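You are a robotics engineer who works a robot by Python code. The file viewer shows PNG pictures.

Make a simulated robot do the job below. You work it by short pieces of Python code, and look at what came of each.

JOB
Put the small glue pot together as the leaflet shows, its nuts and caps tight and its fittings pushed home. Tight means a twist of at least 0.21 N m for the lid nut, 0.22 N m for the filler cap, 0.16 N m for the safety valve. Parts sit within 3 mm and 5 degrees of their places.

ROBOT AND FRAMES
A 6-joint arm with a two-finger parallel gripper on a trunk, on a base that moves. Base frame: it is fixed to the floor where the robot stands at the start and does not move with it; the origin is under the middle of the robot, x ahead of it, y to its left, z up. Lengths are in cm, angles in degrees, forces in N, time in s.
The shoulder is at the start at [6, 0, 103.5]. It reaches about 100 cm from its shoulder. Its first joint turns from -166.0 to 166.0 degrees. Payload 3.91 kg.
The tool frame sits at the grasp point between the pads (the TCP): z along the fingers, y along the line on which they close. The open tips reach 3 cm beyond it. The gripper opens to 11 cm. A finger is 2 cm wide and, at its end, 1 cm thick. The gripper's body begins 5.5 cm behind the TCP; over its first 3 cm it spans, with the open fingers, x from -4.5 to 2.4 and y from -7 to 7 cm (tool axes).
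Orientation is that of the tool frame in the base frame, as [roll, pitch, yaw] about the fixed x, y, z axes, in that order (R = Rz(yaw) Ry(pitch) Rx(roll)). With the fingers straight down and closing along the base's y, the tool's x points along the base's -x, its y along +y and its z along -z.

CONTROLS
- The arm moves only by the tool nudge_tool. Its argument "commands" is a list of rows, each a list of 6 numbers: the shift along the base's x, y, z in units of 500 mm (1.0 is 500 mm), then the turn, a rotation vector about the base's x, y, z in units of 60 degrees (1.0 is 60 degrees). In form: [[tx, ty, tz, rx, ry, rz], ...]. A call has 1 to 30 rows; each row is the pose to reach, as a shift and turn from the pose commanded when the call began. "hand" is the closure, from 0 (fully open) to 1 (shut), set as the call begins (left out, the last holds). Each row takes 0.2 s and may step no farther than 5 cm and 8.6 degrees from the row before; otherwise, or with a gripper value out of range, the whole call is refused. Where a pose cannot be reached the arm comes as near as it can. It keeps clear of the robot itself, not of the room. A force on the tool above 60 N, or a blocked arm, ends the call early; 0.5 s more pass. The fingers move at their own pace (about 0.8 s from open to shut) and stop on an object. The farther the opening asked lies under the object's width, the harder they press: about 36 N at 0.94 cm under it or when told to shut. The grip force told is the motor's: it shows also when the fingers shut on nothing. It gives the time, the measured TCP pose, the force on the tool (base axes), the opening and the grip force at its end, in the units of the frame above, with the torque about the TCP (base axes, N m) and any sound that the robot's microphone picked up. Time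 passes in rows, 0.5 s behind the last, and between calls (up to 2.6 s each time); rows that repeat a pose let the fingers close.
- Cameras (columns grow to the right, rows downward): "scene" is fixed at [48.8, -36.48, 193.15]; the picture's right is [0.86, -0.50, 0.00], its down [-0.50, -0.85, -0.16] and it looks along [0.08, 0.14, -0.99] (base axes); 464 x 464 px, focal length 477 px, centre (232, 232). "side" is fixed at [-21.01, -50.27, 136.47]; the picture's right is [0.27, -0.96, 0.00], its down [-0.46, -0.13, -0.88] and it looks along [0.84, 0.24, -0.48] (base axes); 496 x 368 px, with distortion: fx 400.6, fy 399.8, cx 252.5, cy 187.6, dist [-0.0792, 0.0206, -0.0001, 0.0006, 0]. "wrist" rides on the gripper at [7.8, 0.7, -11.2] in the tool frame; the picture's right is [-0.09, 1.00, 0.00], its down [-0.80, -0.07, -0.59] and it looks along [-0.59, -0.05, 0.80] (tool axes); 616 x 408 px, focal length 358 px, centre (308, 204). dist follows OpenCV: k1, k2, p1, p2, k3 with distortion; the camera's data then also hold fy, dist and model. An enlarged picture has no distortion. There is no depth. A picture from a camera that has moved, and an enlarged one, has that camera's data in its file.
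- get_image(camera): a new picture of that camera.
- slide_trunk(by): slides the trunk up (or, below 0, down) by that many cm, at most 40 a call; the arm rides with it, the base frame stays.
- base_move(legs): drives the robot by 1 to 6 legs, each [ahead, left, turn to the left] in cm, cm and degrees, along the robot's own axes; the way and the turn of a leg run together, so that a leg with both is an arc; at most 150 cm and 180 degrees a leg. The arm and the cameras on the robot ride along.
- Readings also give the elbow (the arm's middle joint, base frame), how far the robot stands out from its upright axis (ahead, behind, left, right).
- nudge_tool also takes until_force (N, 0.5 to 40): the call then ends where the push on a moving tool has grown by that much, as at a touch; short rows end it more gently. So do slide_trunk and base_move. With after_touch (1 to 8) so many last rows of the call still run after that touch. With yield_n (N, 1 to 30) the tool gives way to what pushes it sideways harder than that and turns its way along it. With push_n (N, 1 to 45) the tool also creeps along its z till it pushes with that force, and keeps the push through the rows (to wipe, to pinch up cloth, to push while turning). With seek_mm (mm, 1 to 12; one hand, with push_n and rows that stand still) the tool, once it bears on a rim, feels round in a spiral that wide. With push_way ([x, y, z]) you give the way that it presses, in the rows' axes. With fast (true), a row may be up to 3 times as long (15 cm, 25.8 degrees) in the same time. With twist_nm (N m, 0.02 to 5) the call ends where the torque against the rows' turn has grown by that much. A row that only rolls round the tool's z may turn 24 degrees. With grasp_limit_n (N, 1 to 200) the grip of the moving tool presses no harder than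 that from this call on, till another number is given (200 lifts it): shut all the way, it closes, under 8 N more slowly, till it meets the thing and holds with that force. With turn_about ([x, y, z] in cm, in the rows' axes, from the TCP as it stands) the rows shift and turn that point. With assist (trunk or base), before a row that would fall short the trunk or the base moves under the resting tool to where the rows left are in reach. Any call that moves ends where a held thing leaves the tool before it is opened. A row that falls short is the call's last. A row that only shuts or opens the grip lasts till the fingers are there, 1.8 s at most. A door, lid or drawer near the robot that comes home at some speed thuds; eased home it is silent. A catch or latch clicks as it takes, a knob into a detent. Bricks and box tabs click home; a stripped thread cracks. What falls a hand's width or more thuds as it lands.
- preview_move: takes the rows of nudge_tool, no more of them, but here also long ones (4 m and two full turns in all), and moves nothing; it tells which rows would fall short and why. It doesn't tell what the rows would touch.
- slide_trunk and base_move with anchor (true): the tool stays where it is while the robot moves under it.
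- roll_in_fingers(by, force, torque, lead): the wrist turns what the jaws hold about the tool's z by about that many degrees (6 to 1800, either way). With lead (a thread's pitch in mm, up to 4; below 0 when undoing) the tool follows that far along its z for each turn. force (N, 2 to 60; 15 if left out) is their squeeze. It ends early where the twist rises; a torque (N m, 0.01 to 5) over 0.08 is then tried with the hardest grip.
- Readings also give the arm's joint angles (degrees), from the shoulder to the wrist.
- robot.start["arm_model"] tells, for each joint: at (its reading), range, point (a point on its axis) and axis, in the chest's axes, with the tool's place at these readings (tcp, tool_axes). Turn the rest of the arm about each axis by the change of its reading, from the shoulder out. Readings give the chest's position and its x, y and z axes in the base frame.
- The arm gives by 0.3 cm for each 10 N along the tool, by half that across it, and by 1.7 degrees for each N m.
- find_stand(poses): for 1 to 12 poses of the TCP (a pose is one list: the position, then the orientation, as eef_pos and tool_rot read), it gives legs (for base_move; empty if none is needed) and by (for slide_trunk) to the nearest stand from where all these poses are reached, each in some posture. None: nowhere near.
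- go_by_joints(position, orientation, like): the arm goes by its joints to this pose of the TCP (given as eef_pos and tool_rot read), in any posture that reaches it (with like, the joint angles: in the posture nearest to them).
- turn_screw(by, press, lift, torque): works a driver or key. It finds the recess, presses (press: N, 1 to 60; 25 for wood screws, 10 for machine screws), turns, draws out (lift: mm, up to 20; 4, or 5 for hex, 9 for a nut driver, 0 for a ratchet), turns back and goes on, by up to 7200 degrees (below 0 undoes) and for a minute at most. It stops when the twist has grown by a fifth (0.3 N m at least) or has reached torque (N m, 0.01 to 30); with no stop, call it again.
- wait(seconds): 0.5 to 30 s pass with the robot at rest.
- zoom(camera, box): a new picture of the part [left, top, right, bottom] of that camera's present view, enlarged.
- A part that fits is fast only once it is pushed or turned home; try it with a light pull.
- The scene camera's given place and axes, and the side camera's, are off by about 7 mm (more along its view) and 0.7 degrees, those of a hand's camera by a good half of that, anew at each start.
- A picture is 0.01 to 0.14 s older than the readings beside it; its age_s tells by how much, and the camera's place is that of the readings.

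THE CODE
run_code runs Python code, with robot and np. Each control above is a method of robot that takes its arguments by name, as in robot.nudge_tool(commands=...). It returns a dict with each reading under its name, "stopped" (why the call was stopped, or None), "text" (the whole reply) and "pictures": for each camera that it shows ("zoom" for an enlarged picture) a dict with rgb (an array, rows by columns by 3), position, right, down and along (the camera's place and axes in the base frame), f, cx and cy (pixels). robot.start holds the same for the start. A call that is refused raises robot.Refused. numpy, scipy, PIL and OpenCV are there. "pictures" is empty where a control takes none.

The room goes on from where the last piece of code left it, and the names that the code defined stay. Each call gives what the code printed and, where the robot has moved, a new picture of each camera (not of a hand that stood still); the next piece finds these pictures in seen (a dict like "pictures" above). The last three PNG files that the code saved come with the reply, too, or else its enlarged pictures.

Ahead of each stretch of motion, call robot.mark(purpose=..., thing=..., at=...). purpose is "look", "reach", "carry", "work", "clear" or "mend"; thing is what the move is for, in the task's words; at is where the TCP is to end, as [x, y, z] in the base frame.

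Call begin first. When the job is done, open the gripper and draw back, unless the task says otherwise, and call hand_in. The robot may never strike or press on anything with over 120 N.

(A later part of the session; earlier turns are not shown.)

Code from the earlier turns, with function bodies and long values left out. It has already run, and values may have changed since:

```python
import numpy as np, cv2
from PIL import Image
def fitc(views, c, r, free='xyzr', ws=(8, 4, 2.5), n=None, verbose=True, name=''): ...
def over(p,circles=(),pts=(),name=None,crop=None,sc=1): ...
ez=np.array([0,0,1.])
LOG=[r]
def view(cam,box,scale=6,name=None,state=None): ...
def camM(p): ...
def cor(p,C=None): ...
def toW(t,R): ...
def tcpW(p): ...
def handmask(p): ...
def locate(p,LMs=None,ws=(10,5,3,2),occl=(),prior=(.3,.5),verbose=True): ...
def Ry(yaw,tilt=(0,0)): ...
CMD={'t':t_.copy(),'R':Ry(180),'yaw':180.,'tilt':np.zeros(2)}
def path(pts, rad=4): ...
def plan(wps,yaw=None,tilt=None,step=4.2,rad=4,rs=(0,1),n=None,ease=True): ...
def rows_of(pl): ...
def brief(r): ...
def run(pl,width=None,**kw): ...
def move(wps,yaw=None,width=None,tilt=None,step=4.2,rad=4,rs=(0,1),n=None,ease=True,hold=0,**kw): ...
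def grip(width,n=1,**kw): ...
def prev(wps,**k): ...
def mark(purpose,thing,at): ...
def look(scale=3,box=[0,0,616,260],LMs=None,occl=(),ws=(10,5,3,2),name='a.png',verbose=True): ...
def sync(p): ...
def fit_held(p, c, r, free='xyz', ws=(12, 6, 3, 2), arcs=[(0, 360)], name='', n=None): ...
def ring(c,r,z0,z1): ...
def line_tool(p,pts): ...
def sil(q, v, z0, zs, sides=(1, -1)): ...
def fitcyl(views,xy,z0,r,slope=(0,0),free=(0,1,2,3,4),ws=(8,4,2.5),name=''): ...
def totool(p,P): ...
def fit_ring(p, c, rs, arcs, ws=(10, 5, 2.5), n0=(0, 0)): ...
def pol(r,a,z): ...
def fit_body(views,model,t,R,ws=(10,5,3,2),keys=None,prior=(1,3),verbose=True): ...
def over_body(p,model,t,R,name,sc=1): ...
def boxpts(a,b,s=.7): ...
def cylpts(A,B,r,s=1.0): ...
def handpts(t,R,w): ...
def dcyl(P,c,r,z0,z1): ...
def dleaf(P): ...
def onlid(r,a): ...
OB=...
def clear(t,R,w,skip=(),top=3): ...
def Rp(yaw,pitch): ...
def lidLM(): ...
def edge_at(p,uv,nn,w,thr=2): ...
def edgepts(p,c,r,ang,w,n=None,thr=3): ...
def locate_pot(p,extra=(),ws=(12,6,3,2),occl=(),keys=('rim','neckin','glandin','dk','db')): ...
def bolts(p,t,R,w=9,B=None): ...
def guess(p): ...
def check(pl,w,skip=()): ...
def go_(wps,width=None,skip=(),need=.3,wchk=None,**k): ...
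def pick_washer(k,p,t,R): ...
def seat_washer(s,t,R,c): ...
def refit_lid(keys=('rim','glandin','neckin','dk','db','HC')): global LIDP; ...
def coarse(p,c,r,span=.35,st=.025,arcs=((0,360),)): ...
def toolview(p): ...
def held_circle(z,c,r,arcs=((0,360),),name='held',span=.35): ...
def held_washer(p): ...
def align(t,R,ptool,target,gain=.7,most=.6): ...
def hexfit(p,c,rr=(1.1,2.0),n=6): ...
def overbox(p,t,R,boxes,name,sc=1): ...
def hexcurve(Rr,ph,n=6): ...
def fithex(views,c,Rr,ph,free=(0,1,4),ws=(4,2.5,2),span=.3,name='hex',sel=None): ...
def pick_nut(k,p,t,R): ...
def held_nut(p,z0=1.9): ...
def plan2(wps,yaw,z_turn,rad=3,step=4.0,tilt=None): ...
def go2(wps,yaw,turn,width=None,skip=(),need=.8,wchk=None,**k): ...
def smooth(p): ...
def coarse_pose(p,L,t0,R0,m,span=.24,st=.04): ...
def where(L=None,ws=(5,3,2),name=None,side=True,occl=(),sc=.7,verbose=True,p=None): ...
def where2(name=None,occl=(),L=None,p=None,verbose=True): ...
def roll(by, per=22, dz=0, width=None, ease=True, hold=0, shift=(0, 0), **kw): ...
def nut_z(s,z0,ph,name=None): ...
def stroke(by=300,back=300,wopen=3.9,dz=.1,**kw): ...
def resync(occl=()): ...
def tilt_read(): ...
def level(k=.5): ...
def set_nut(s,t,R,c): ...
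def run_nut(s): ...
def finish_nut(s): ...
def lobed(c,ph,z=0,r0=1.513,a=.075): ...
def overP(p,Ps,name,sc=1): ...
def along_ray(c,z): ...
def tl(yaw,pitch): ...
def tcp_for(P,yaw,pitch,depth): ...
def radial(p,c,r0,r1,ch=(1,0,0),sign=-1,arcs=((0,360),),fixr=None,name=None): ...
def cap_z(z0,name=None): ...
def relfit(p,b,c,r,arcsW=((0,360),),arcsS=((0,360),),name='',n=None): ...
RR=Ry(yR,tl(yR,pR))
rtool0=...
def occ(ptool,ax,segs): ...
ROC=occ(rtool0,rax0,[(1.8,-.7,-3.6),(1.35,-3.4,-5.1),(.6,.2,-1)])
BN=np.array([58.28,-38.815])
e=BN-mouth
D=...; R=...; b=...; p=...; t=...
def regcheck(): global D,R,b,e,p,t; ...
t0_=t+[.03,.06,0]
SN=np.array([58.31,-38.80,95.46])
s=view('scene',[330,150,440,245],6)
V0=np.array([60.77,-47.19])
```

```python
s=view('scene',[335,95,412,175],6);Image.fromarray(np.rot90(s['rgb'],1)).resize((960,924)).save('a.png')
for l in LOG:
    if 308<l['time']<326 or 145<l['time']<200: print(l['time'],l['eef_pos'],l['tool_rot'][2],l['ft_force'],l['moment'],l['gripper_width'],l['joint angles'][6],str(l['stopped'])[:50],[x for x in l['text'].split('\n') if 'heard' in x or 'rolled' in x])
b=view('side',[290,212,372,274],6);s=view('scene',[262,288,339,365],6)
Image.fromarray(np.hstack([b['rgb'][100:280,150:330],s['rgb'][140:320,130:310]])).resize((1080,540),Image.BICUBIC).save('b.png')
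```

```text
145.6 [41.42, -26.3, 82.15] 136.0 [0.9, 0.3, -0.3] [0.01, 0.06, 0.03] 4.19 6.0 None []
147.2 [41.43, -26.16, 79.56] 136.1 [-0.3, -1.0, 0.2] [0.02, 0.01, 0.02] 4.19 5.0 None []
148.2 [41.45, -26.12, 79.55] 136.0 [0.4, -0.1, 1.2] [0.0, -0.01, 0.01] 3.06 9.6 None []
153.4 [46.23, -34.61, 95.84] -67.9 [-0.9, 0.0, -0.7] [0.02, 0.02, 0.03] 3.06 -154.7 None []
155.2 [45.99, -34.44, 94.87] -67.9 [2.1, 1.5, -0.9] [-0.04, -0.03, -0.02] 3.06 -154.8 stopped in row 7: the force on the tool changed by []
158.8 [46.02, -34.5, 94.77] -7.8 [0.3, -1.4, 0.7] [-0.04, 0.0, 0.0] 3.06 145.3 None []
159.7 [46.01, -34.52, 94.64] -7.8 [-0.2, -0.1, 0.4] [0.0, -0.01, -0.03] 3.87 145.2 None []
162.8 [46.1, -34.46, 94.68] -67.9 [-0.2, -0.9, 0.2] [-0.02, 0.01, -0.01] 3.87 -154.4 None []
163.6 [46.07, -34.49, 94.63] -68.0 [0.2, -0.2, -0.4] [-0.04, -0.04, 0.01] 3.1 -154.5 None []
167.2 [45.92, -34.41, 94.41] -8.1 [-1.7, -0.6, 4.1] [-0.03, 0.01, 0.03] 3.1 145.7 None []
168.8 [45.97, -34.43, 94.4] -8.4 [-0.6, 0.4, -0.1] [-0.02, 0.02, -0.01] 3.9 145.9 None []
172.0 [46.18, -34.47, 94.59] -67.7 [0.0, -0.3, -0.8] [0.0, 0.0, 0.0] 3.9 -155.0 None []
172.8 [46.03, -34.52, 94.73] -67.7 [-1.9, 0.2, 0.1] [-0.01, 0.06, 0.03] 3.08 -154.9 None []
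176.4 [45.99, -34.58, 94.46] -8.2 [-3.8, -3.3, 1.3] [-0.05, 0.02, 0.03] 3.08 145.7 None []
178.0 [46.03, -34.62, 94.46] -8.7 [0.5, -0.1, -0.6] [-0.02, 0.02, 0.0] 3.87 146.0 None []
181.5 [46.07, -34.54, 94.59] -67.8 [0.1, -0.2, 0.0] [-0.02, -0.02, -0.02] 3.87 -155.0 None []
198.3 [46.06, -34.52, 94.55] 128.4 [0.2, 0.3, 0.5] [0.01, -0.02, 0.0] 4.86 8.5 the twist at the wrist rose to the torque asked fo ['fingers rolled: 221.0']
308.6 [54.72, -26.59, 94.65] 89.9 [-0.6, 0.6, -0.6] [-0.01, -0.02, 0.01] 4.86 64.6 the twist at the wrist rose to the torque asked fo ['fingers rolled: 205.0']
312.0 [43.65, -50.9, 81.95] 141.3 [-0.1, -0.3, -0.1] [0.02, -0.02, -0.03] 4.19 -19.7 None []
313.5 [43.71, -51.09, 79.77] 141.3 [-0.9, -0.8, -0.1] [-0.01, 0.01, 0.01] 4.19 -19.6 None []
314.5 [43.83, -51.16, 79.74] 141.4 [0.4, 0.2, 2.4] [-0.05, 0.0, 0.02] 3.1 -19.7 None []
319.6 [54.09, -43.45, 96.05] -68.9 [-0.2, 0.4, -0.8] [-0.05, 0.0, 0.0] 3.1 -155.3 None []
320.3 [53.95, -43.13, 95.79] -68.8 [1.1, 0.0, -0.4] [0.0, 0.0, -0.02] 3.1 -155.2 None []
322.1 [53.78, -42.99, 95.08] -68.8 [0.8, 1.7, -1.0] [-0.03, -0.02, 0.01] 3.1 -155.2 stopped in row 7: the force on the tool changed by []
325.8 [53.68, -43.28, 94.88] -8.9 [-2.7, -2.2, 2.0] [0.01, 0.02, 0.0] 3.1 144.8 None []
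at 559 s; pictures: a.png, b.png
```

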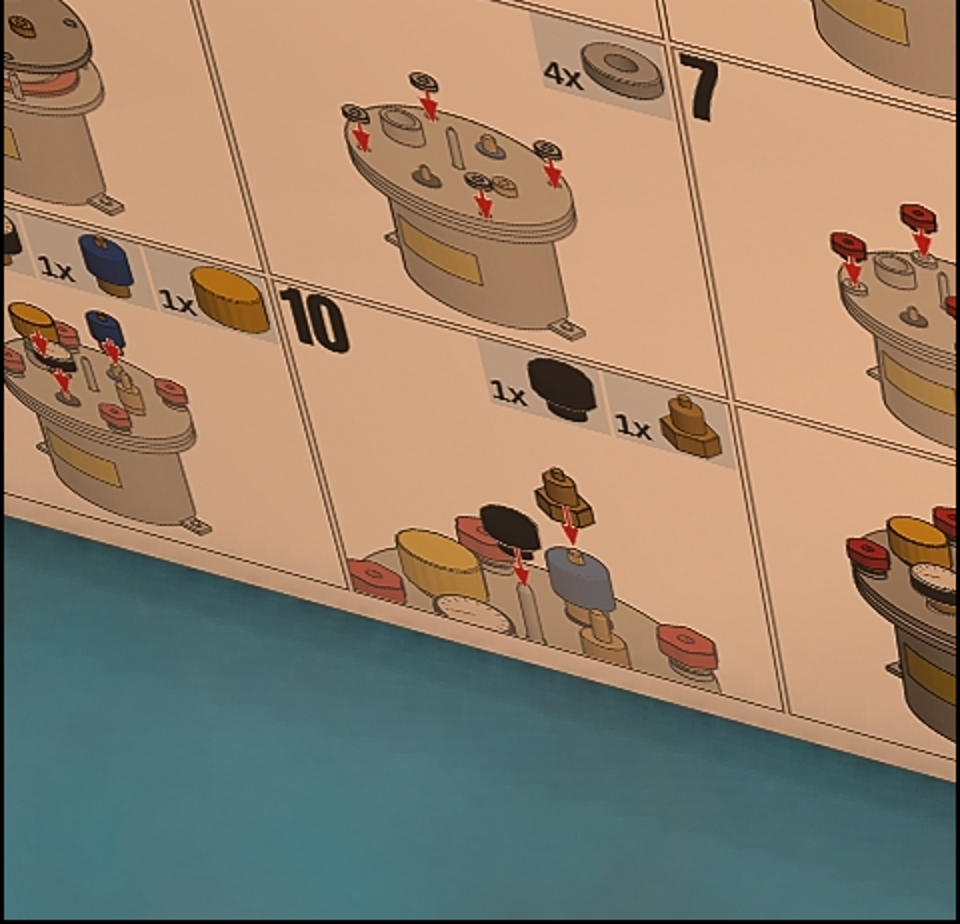

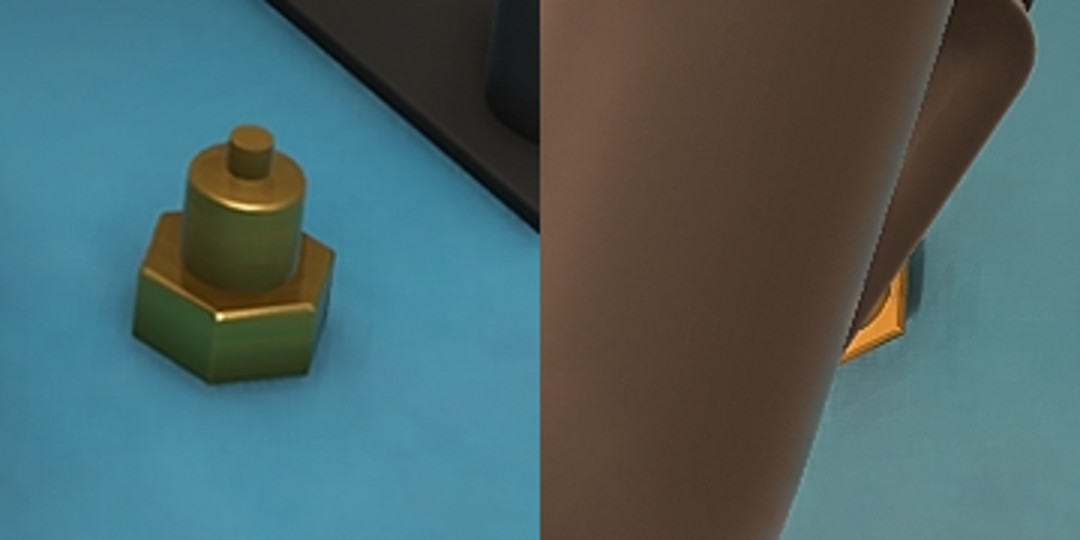

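```python
c=view('side',[373,228,455,290],6);s=view('scene',[303,368,380,445],6)
K0=np.array([59.40,-67.41])
kt=fitc([c,s],np.r_[K0,78.5],1.5,'xyzr',(5,3,2),name='knob top')
over(c,[kt,np.r_[kt[:2],77.2,1.55],np.r_[kt[:2],76.03,.9]],name='a.png',sc=2)
p,t,R=where2(occl=ROC,verbose=False);b=view('side',[250,165,332,227],6)
sh=fitc([p,b],[54.52,-34.80,94.56],.16,'xyzr',(5,3,2),name='shaft tip')
cy=fitcyl([(p,91.5,93.6),(b,91,93.6)],[54.55,-34.78],94.56,.4,ws=(5,3,2),name='shaft')
over(b,[sh],name='b.png',sc=2)
for yaw in (110,125,140,155,170):
  for pitch in (0,-6):
    R_=Ry(yaw,tl(yaw,pitch));print(yaw,pitch,clear(tcp_for(np.r_[K0,77.85],yaw,pitch,2.2),R_,4.2,('knob',),3)[0],clear(tcp_for([54.52,-34.8,94.6],yaw,pitch,2.2),R_,4.0,('shaft','flange'),2)[0])
```

```text
knob top [59.437, -67.509, 78.498, 1.422] med 0.49 inl 0.85 n 178
tcpW [ 58.108 -38.888  95.499] vs stiff [ 0.008  0.023 -0.003] W-cmd [ 0.001 -0.    -0.001]
shaft tip [54.512, -34.738, 94.476, 0.117] med 0.11 inl 0.97 n 176
shaft [54.573, -34.709, 0.0, 0.009, 0.394] med 0.11 inl 0.97 n 99
110 0 [(3.3, 'fore', 'wall'), (3.4, 'body', 'wall'), (4.0, 'wrist', 'wall')] [(0.3, 'finger', 'diphead'), (0.3, 'finger', 'neck')]
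110 -6 [(4.2, 'body', 'wall'), (5.8, 'fore', 'wall'), (6.3, 'wrist', 'wall')] [(0.2, 'finger', 'neck'), (0.4, 'finger', 'diphead')]
125 0 [(3.3, 'fore', 'wall'), (3.8, 'body', 'wall'), (4.0, 'wrist', 'wall')] [(0.3, 'finger', 'diphead'), (0.4, 'finger', 'neck')]
125 -6 [(4.8, 'body', 'wall'), (5.6, 'fore', 'wall'), (6.4, 'wrist', 'wall')] [(0.3, 'finger', 'neck'), (0.4, 'finger', 'diphead')]
140 0 [(3.3, 'fore', 'wall'), (3.8, 'body', 'wall'), (4.0, 'wrist', 'wall')] [(0.3, 'finger', 'diphead'), (0.4, 'finger', 'neck')]
140 -6 [(4.7, 'body', 'wall'), (5.3, 'fore', 'wall'), (6.3, 'wrist', 'wall')] [(0.3, 'finger', 'diphead'), (0.4, 'finger', 'neck')]
155 0 [(3.3, 'fore', 'wall'), (3.3, 'body', 'wall'), (4.0, 'wrist', 'wall')] [(0.3, 'finger', 'diphead'), (0.3, 'finger', 'neck')]
155 -6 [(4.2, 'body', 'wall'), (4.9, 'fore', 'wall'), (6.0, 'wrist', 'wall')] [(0.2, 'finger', 'diphead'), (0.4, 'finger', 'neck')]
170 0 [(2.9, 'body', 'wall'), (3.3, 'fore', 'wall'), (4.0, 'wrist', 'wall')] [(0.5, 'finger', 'neck'), (0.6, 'finger', 'diphead')]
170 -6 [(3.5, 'body', 'wall'), (4.5, 'fore', 'wall'), (5.7, 'wrist', 'wall')] [(0.5, 'finger', 'neck'), (0.7, 'finger', 'diphead')]
at 559 s; pictures: a.png, b.png
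```

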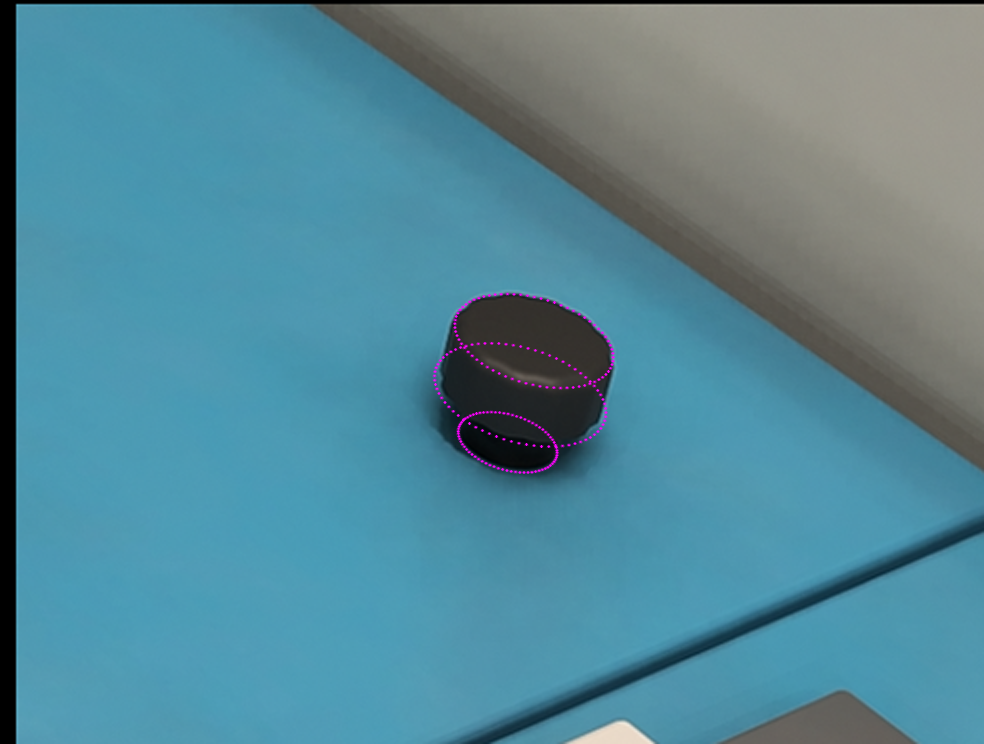

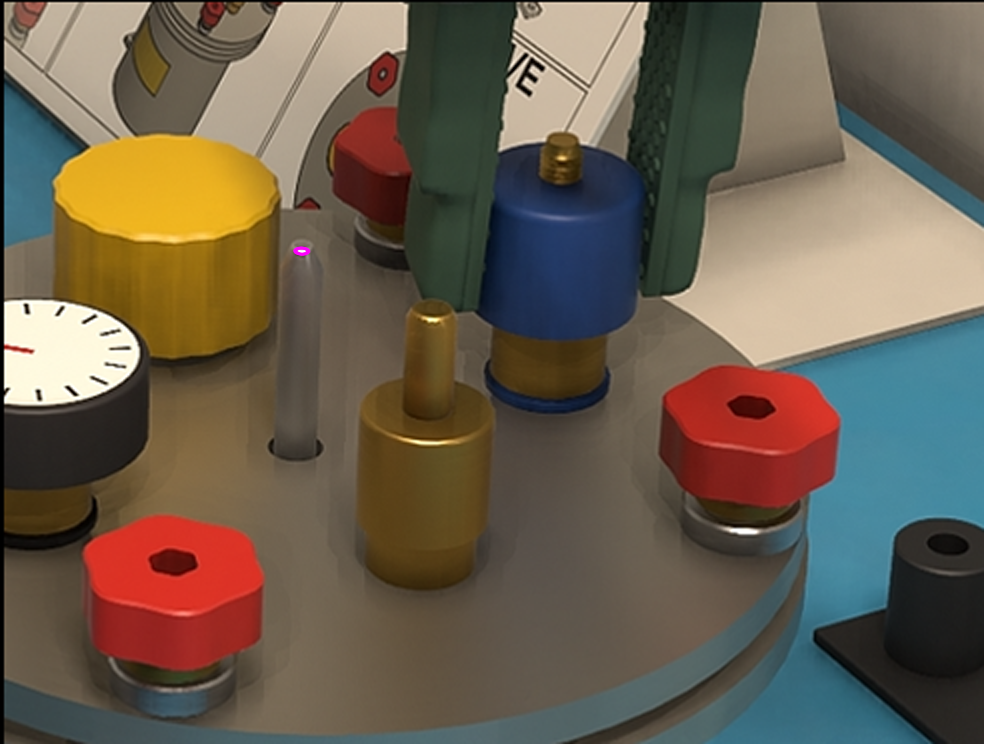

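```python
SHT=np.array([54.56,-34.72,94.56])
mark('clear','regulator',CMD['t']+[-.6,-.3,4])
grip(4.2)
p,t,R=where2(occl=ROC,verbose=False);CMD['t']=t.copy()
yN,pN=165,-8;RN=Ry(yN,tl(yN,pN));K0=np.array([59.43,-67.49]);Nc=np.r_[K0,77.85];tN=tcp_for(Nc,yN,pN,2.3);preN=tN-4.5*RN[:,2]
OB['knob']=(K0,1.55,76,78.55)
mark('reach','knob',tN)
r=go2([t-4.6*RR[:,2],[58,-52,99],preN-6*RN[:,2],preN],yN,(0.15,0.8),skip=('reg','regstud'),need=1.0,rad=3.5,tilt=tl(yN,pN))
LN={'knobtop':np.r_[K0,78.5,1.42]}
p,t,R=where(L=LN,name='a.png')
b=view('side',[373,228,455,290],6);over(b,LN.values(),name='b.png',sc=2)
```

```text
| time=560.5 pos=[57.96, -39.15, 95.48] rot=[179.8, 10.3, -154.6] force=[0.1, -0.3, 0.1] moment=[0.0, 0.02, 0.0] width=4.25 force=0.1 joint angles=[41.3, 35.6, 0.0, 89.2, 12.1, 51.9, -74.0]  
  > mean force: [0.48, 1.44, -0.09]
  > joints allow a turn about the tool's z of: [240.0, -100.0]
tcpW [ 58.072 -38.986  95.528] vs stiff [ 0.015  0.018 -0.01 ] W-cmd [-0.036 -0.098  0.028]
clearance [((1.8, 'finger', 'shaft'), 0), ((2.8, 'finger', 'shaft'), 1), ((3.1, 'finger', 'knob'), 11)] rows 12
| time=563.5 pos=[58.47, -67.53, 84.64] rot=[179.9, 8.1, 165.3] force=[0.6, 0.5, -0.1] moment=[0.0, 0.01, -0.03] width=4.25 force=0.0 joint angles=[57.3, 68.4, 0.0, 43.9, 6.3, 61.9, -45.3]  
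  > joints allow a turn about the tool's z of: [210.0, -120.0]
knobtop:0.5(14) bolts [ 0.525 -0.256]
tcpW [ 58.545 -67.353  84.753] -guess [-0.049  0.003  0.028  0.018  0.007  0.006] W-cmd [ 0.029 -0.108  0.169] rot [ 0.088 -0.115  0.32 ]
at 563 s; pictures: scene, wrist, side, a.png, b.png
```

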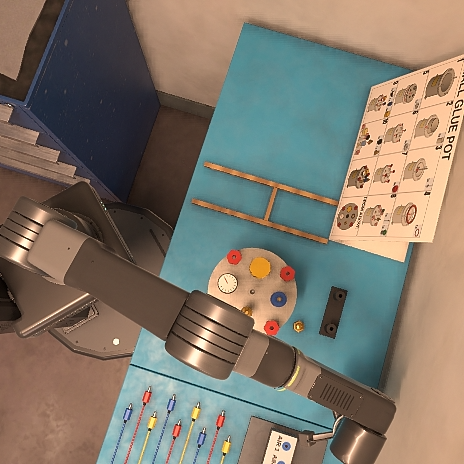

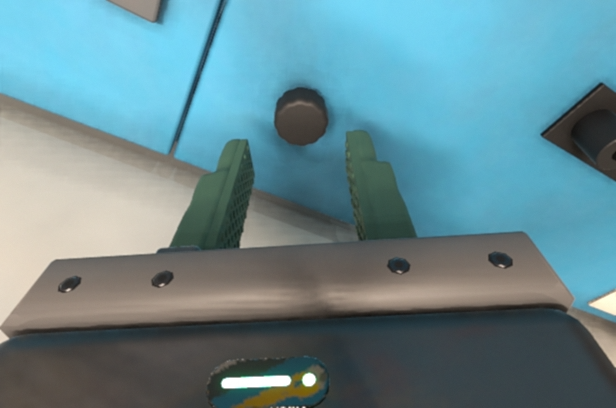

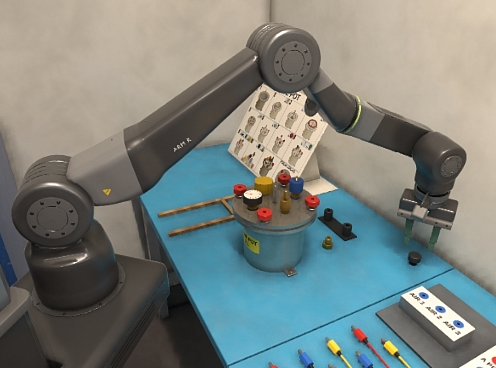

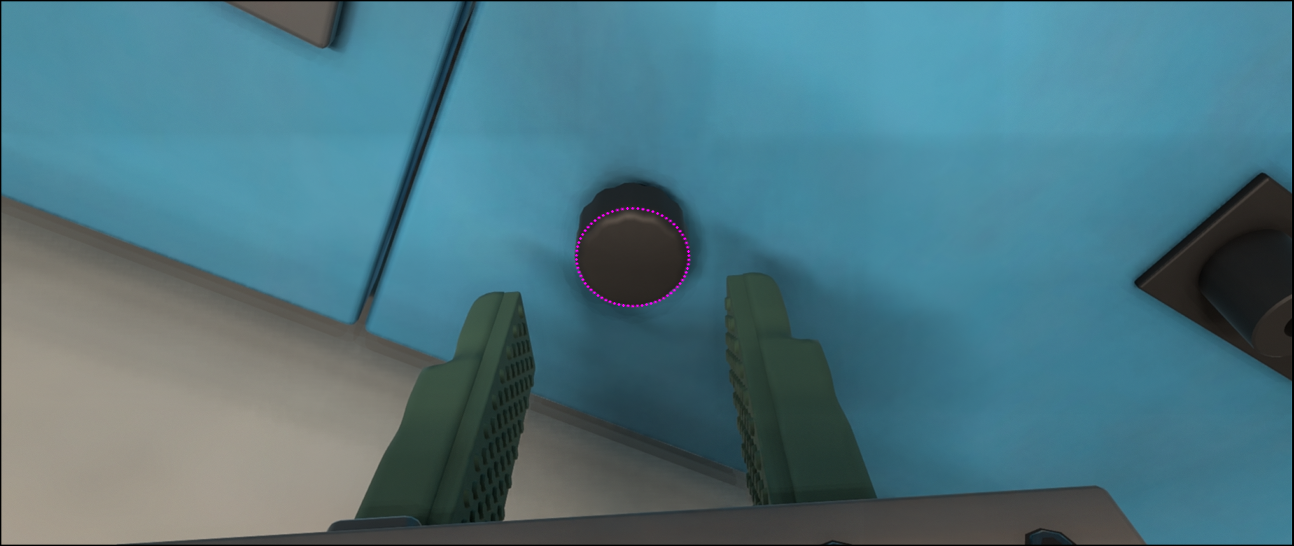

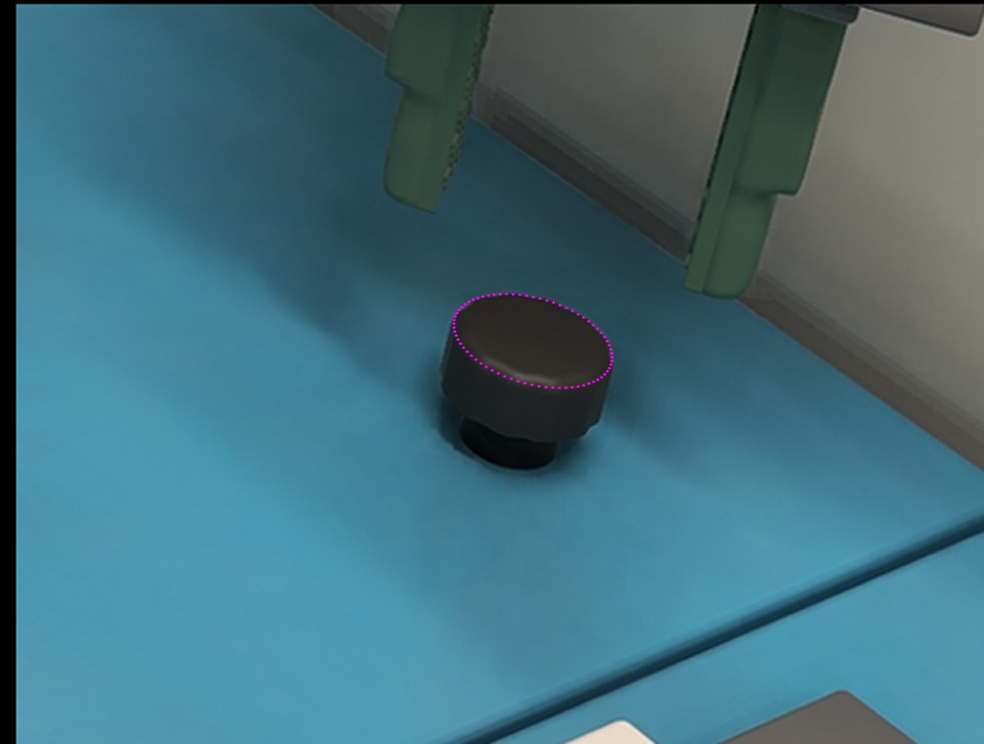

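```python
CMD['t']=t.copy()
r=move([tN],step=2.5)
p,t,R=where(L=LN);CMD['t']=t.copy()
e=R.T@(Nc-t);print('knob in tool',e)
if abs(e[1])<.17 and abs(e[0])<.3:
    r=grip(0)
    p,t,R=where(L=LN,name='a.png');CMD['t']=t.copy()
    ktool0=R.T@(LN['knobtop'][:3]-t);kax0=R.T@ez;print(ktool0,kax0)
b=view('side',[373,228,455,290],6);over(b,LN.values(),name='b.png',sc=2)
```

```text
| time=564.3 pos=[59.05, -67.53, 80.01] rot=[179.9, 8.1, 165.3] force=[-0.1, 0.6, 0.4] moment=[-0.03, 0.01, -0.05] width=4.25 force=0.1 joint angles=[56.9, 72.5, 0.0, 43.2, 6.4, 58.5, -45.3]  
  > joints allow a turn about the tool's z of: [210.0, -120.0]
knobtop:0.6(15) bolts None
tcpW [ 59.214 -67.329  80.112] -guess [ 0.026  0.058  0.012  0.001 -0.     0.   ] W-cmd [ 0.093  0.078 -0.016] rot [ 0.071 -0.122  0.314]
knob in tool [ 0.072 -0.104  2.274]
| time=565.5 pos=[58.87, -67.5, 80.06] rot=[179.7, 7.8, 165.3] force=[-0.7, 0.0, -0.4] moment=[0.0, 0.02, 0.01] width=2.82 force=36.4 joint angles=[56.9, 72.6, 0.0, 42.8, 6.4, 58.9, -45.3]  
  > mean force: [0.07, -0.06, -0.05]
  > joints allow a turn about the tool's z of: [210.0, -120.0]
knobtop:0.7(8) bolts [-0.274 -0.268]
tcpW [ 59.116 -67.358  80.186] -guess [-0.045 -0.005  0.017 -0.007  0.005 -0.002] W-cmd [-0.099 -0.028  0.074] rot [0.332 0.122 0.339]
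[-0.106 -0.057  1.716] [-0.136  0.005 -0.991]
at 566 s; pictures: scene, wrist, side, a.png, b.png
```

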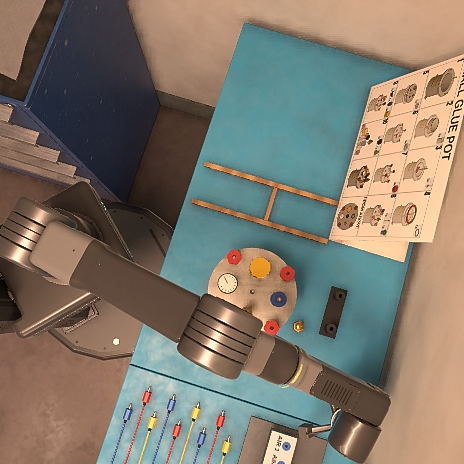

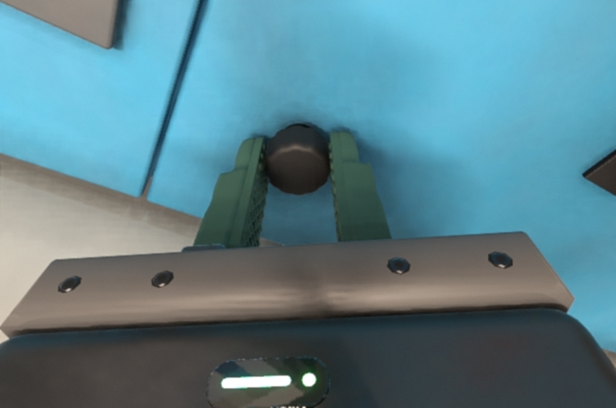

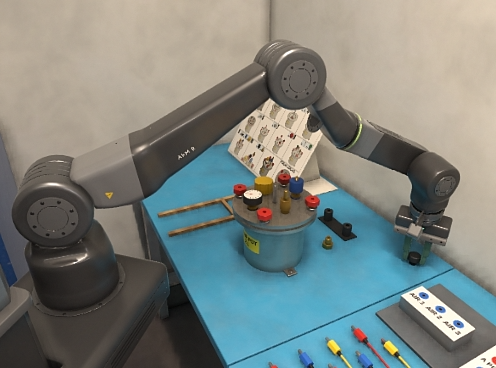

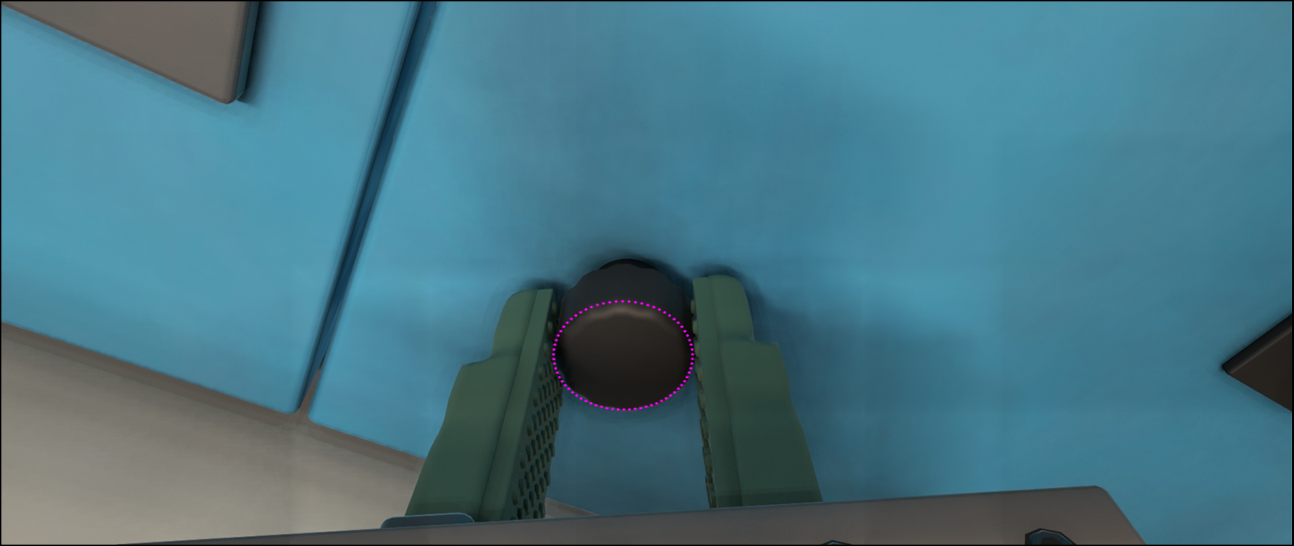

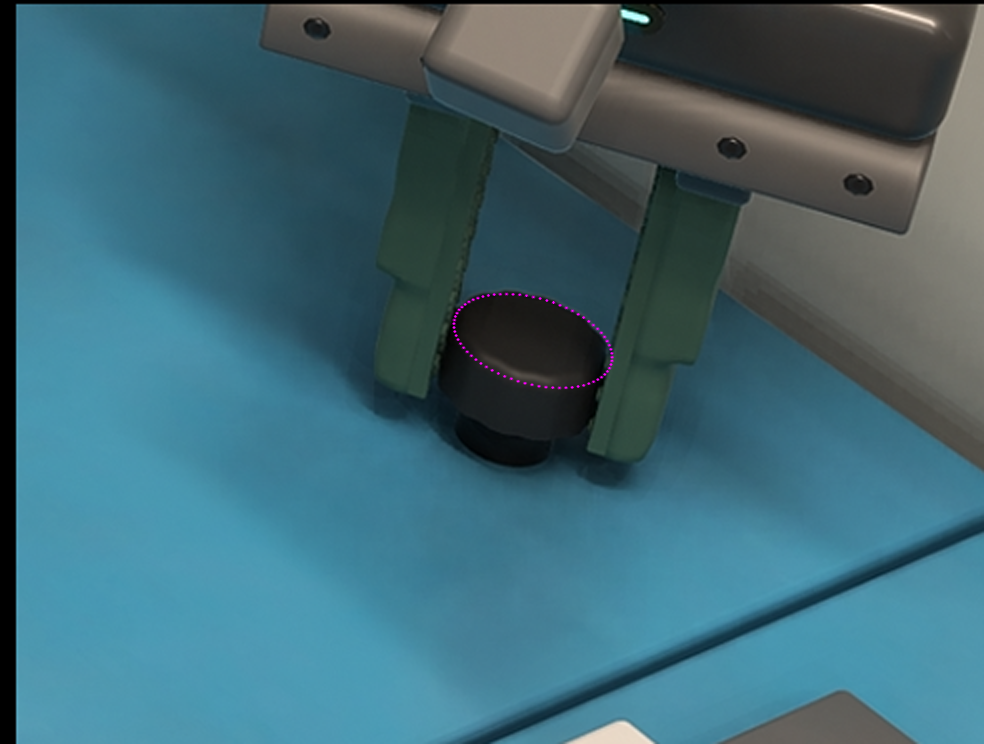

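```python
OB.pop('knob');ktool0[1]=0;kax0=np.array([-.136,0,-.991]);kax0/=np.linalg.norm(kax0);kb=ktool0-2.47*kax0
yN2=177;RN2=Ry(yN2,tl(yN2,pN));tS=np.r_[SHT[:2],95.1]-RN2@kb;print(tS)
mark('carry','knob',tS-[0,0,2.1])
KOC=occ(ktool0,kax0,[(1.7,.2,-1.5),(1.1,-1.3,-2.6)])
r=go2([t+[-.4,.3,5],[56.3,-52,101.2],np.r_[tS[:2],101.4],tS],yN2,(0.15,.8),skip=(),need=.9,rad=2.5,step=4,wchk=2.9,tilt=tl(yN2,pN))
p,t,R=where2(name='a.png',occl=KOC)
b=view('side',[238,158,320,220],6);Image.fromarray(b['rgb']).resize((984,744)).save('b.png')
```

```text
[ 54.209 -34.702  99.254]
clearance [((1.9, 'finger', 'shaft'), 13), ((2.4, 'finger', 'dipnip'), 12), ((3.3, 'finger', 'regstud'), 10)] rows 14
| time=568.7 pos=[53.98, -34.77, 99.04] rot=[179.9, 8.1, 177.3] force=[-0.6, -1.4, 0.1] moment=[0.0, 0.0, -0.01] width=2.82 force=35.3 joint angles=[38.0, 25.0, 0.0, 99.7, 6.3, 48.9, -39.3]  
  > joints allow a turn about the tool's z of: [210.0, -130.0]
rim:0.2(46) HC:0.2(17)
tcpW [ 54.177 -34.635  99.17 ] W-read [0.197 0.135 0.13 ] rot [ 0.079  0.382 -0.001]
tcpW [ 54.177 -34.635  99.17 ] vs stiff [ 0.064 -0.009  0.002] W-cmd [-0.031  0.066 -0.085]
at 569 s; pictures: scene, wrist, side, a.png, b.png
```

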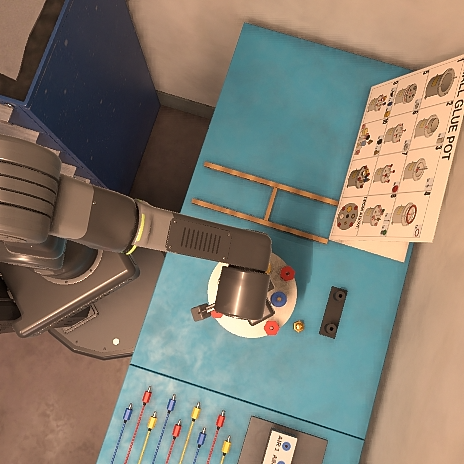

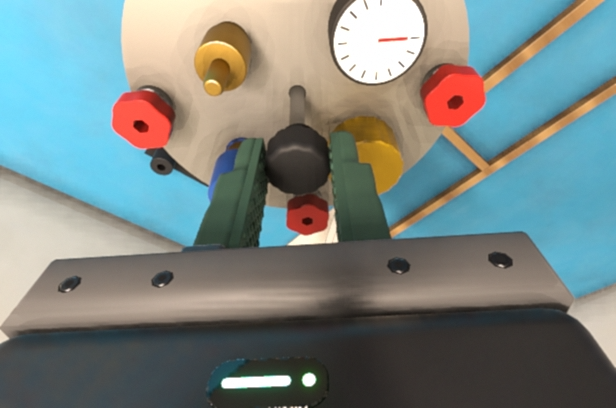

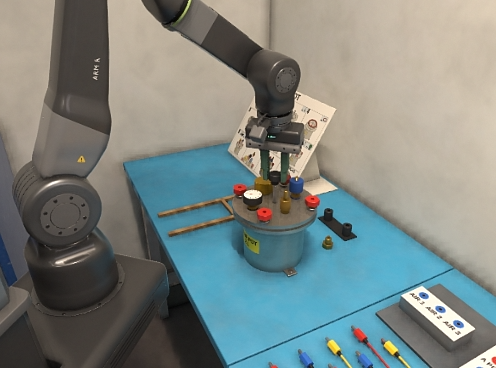

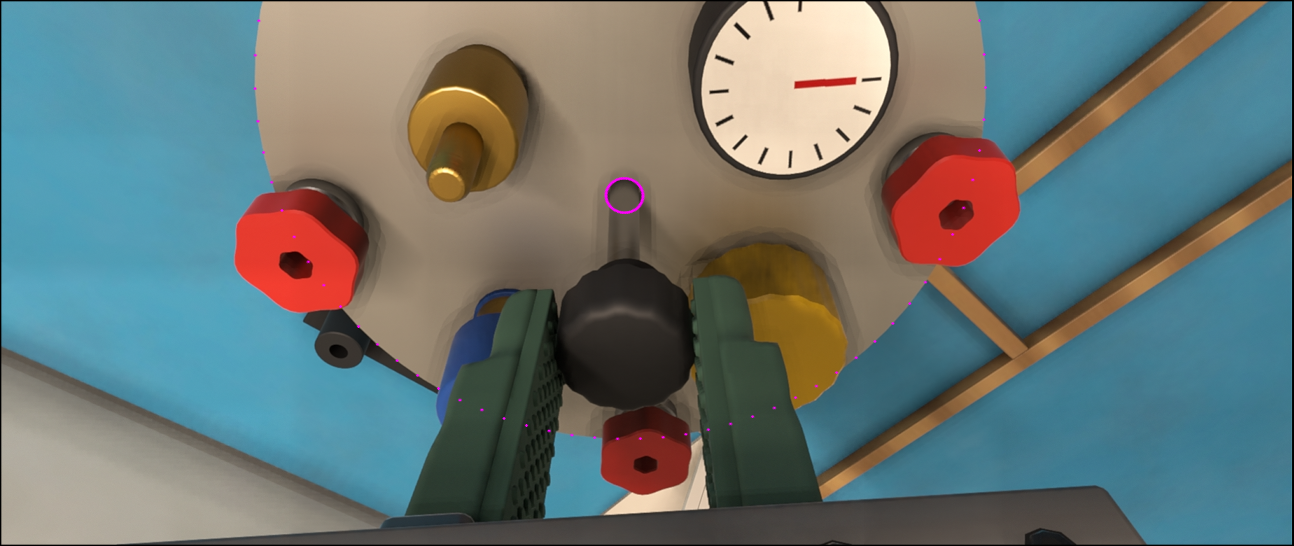

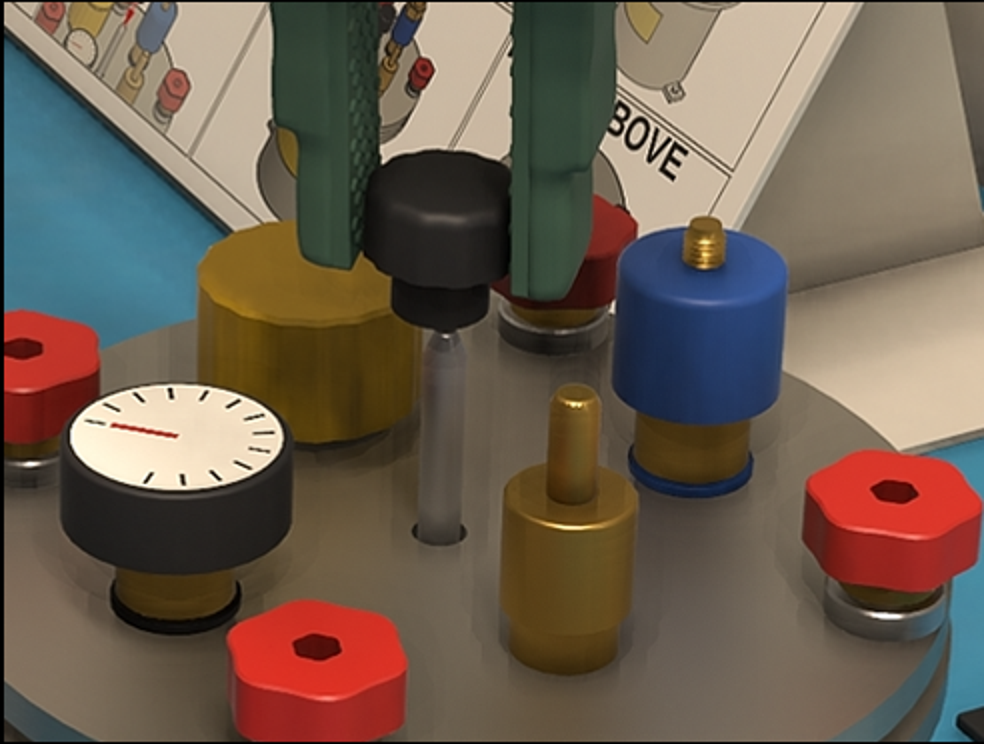

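```python
d0=t+R@ktool0;m0=t+R@kb;print('pred top',d0,'mouth',m0,'axis',R@kax0)
c1=fitcyl([(b,m0[2]+.15,m0[2]+.55)],m0[:2],m0[2],.87,free=(1,4),ws=(5,3,2),name='collar side')
c2=fitcyl([(b,92.5,93.7)],SHT[:2],94,.4,free=(1,4),ws=(4,2.5),name='shaft side')
m1=fitc([(p,155,200),(b,115,265)],np.r_[m0[0],c1[1],m0[2]],c1[4],'xyz',(4,2.5),name='mouth both')
k1=fitc([(p,-50,45),(b,-40,60)],d0,1.42,'xyz',(4,2.5),name='top both')
over(b,[m1,k1],name='b.png',sc=2)
a=view('wrist',[240,70,360,200],6);a['pose']=p['pose'];over(a,[m1,k1,np.r_[SHT,.2],np.r_[SHT[:2],92,.4]],name='a.png',sc=1.2)
```

```text
pred top [ 54.513 -34.646  97.484] mouth [ 54.509 -34.639  95.014] axis [ 0.002 -0.003  1.   ]
collar side [54.509, -34.605, 0.0, 0.0, 0.884] med 0.08 inl 1.00 n 50
shaft side [54.56, -34.709, 0.0, 0.0, 0.405] med 0.16 inl 1.00 n 50
mouth both [54.564, -34.615, 95.025, 0.884] med 0.22 inl 0.95 n 62
top both [54.465, -34.643, 97.528, 1.42] med 0.34 inl 0.86 n 58
at 569 s; pictures: b.png, a.png
```

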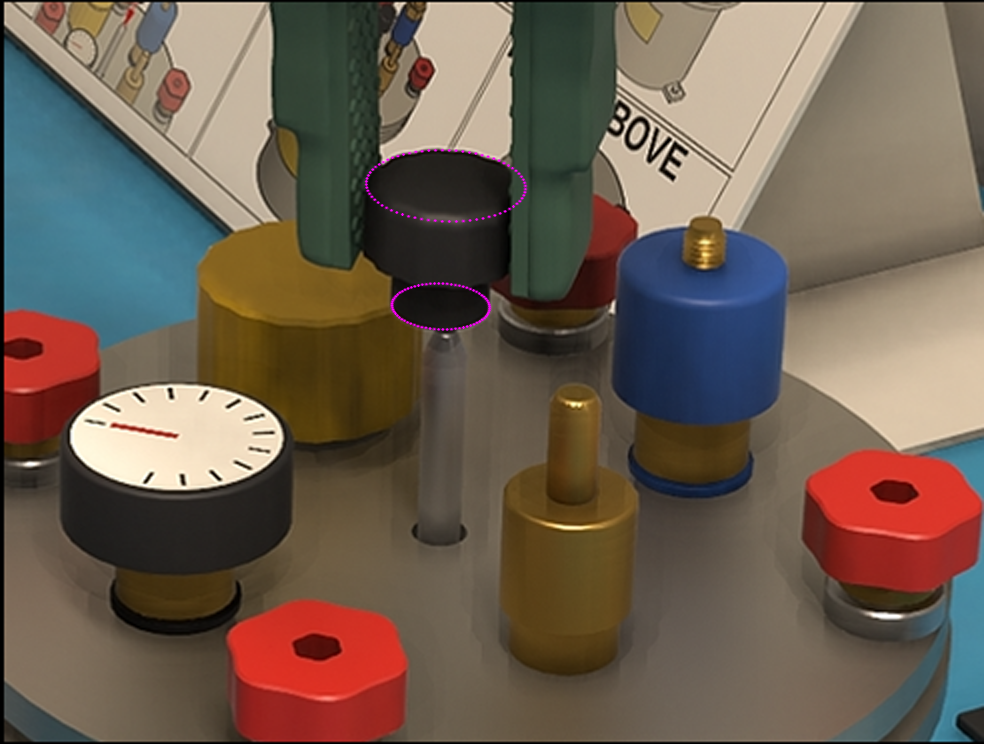

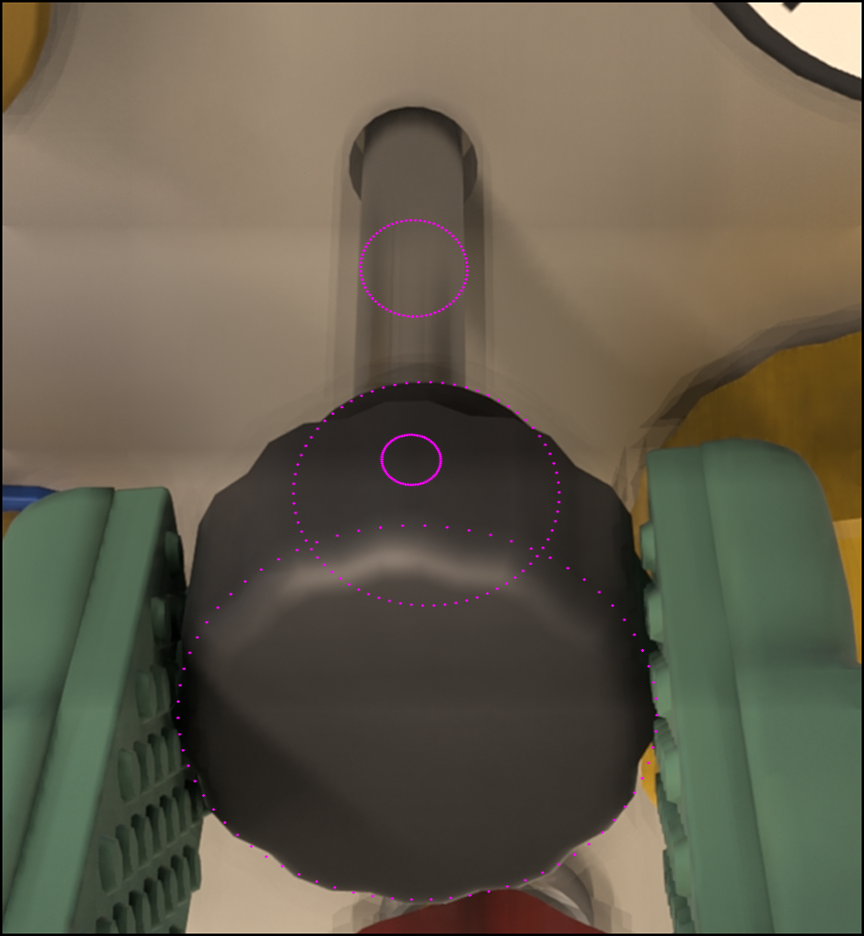

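```python
CMD['t']=t.copy()
mark('work','knob',t-[0,0,2.2])
r=move([t+[.015,-.045,-.35],t+[.015,-.045,-2.7]],n=12,rad=.2,ease=False,until_force=7)
def knobcheck():
    global p,t,R,b,m1
    p,t,R=where2(occl=KOC);CMD['t']=t.copy()
    b=view('side',[238,158,320,220],6);m0=t+R@kb;print('mouth pred',m0)
    c1=fitcyl([(b,m0[2]+.15,m0[2]+.55)],m0[:2],m0[2],.87,free=(1,4),ws=(5,3,2),name='collar side')
    m1=fitc([(b,115,265)],np.r_[m0[0],c1[1],m0[2]],.884,'yz',(4,2.5),name='mouth side')
    over(b,[m1],name='b.png',sc=2)
knobcheck()
```

```text
| time=571.3 pos=[54.04, -34.87, 97.49] rot=[-179.2, 8.2, 177.4] force=[0.7, -0.9, 1.9] moment=[-0.22, 0.01, 0.0] width=2.82 force=36.0 joint angles=[37.8, 26.6, 0.0, 101.0, 5.8, 45.4, -39.1] STOP: stopped in row 11: the force on the tool changed by as much as was asked; the commanded pose now lies on the row's line, as far along as the tool got
  > joints allow a turn about the tool's z of: [210.0, -130.0]
  > heard: snap
  > stopped in row 11: the force on the tool changed by as much as was asked; the commanded pose now lies on the row's line, as far along as the tool got
rim:0.2(51) HC:0.3(17)
tcpW [ 54.191 -34.703  97.52 ] W-read [0.151 0.167 0.03 ] rot [0.15  0.305 0.   ]
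tcpW [ 54.191 -34.703  97.52 ] vs stiff [ 0.049 -0.016  0.009] W-cmd [ 0.021  0.017 -0.09 ]
mouth pred [ 54.532 -34.767  93.365]
collar side [54.532, -34.741, 0.0, 0.0, 0.882] med 0.04 inl 1.00 n 50
mouth side [54.532, -34.738, 93.408, 0.884] med 0.26 inl 1.00 n 50
at 571 s; pictures: scene, wrist, side, b.png
```

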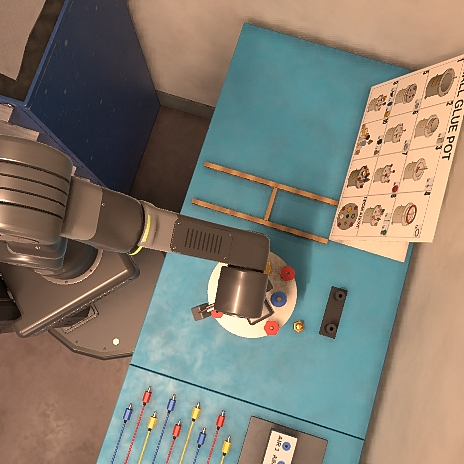

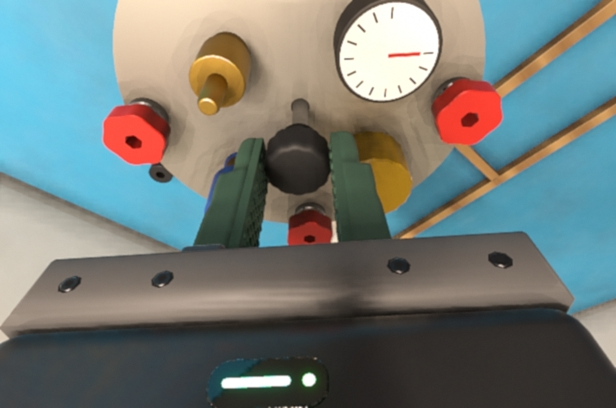

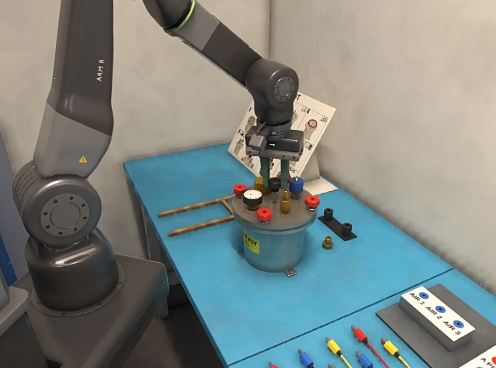

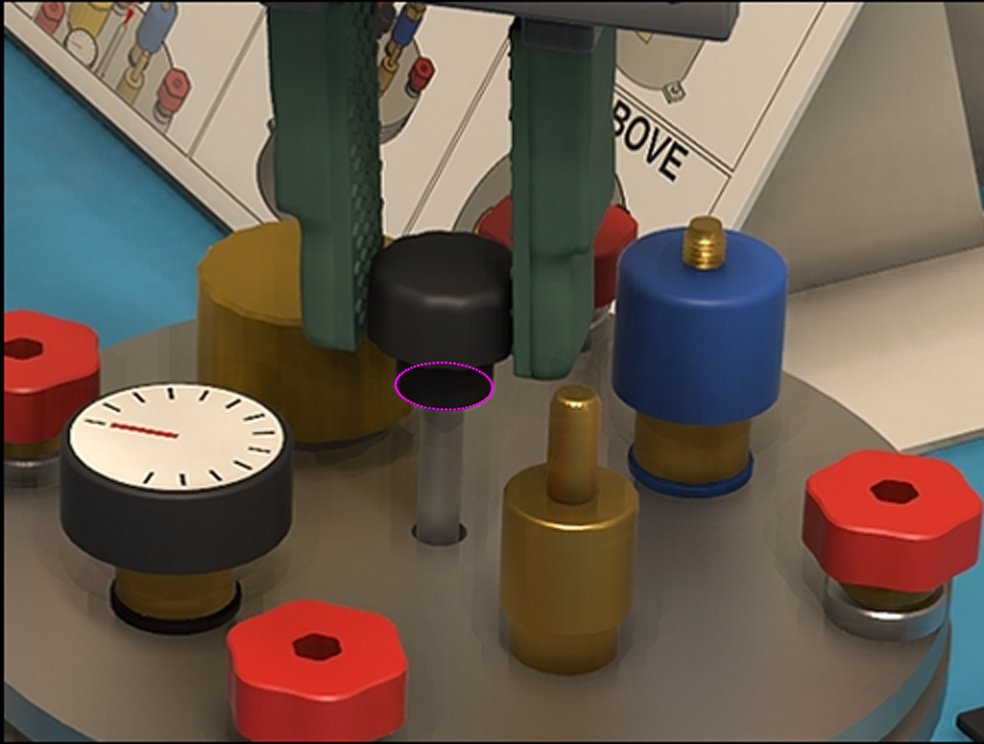

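```python
CMD.pop('lost',None);t0_=t.copy()
r=move([t0_+[0,0,-.4]],n=2,ease=False,hold=2)
knobcheck();CMD['t']=t0_+[0,0,-.4]
r=move([t0_+[0,0,.2]],n=2,ease=False,hold=2)
knobcheck();CMD['t']=t0_+[0,0,.2]
```

```text
| time=572.4 pos=[54.06, -34.89, 97.49] rot=[-179.4, 8.1, 177.5] force=[0.7, -2.3, 9.0] moment=[-0.3, -0.01, 0.0] width=2.82 force=35.5 joint angles=[37.8, 26.7, 0.0, 100.9, 5.8, 45.6, -39.1]  
  > mean force: [0.1, -1.49, 9.14]
  > joints allow a turn about the tool's z of: [210.0, -130.0]
rim:0.2(52) HC:0.2(17)
tcpW [ 54.22  -34.717  97.516] W-read [0.16  0.173 0.026] rot [ 0.019  0.309 -0.001]
tcpW [ 54.22  -34.717  97.516] vs stiff [ 0.058 -0.004  0.01 ] W-cmd [ 0.029 -0.014  0.396]
mouth pred [ 54.554 -34.775  93.361]
collar side [54.554, -34.756, 0.0, 0.0, 0.882] med 0.04 inl 1.00 n 50
mouth side [54.554, -34.753, 93.4, 0.884] med 0.26 inl 1.00 n 50
| time=573.3 pos=[53.99, -34.86, 97.6] rot=[-179.7, 8.0, 177.5] force=[0.8, -1.1, -1.6] moment=[-0.3, -0.05, -0.03] width=2.82 force=36.0 joint angles=[37.9, 26.4, 0.0, 100.7, 5.9, 46.1, -39.1]  
  > mean force: [0.16, -1.53, -1.39]
  > joints allow a turn about the tool's z of: [210.0, -130.0]
rim:0.2(51) HC:0.2(17)
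tcpW [ 54.203 -34.749  97.713] W-read [0.213 0.111 0.113] rot [-0.084  0.293 -0.001]
tcpW [ 54.203 -34.749  97.713] vs stiff [0.055 0.005 0.007] W-cmd [ 0.012 -0.046 -0.007]
mouth pred [ 54.532 -34.792  93.557]
collar side [54.532, -34.764, 0.0, 0.0, 0.882] med 0.04 inl 1.00 n 50
mouth side [54.532, -34.762, 93.601, 0.884] med 0.24 inl 1.00 n 50
at 573 s; pictures: scene, wrist, side, b.png
```

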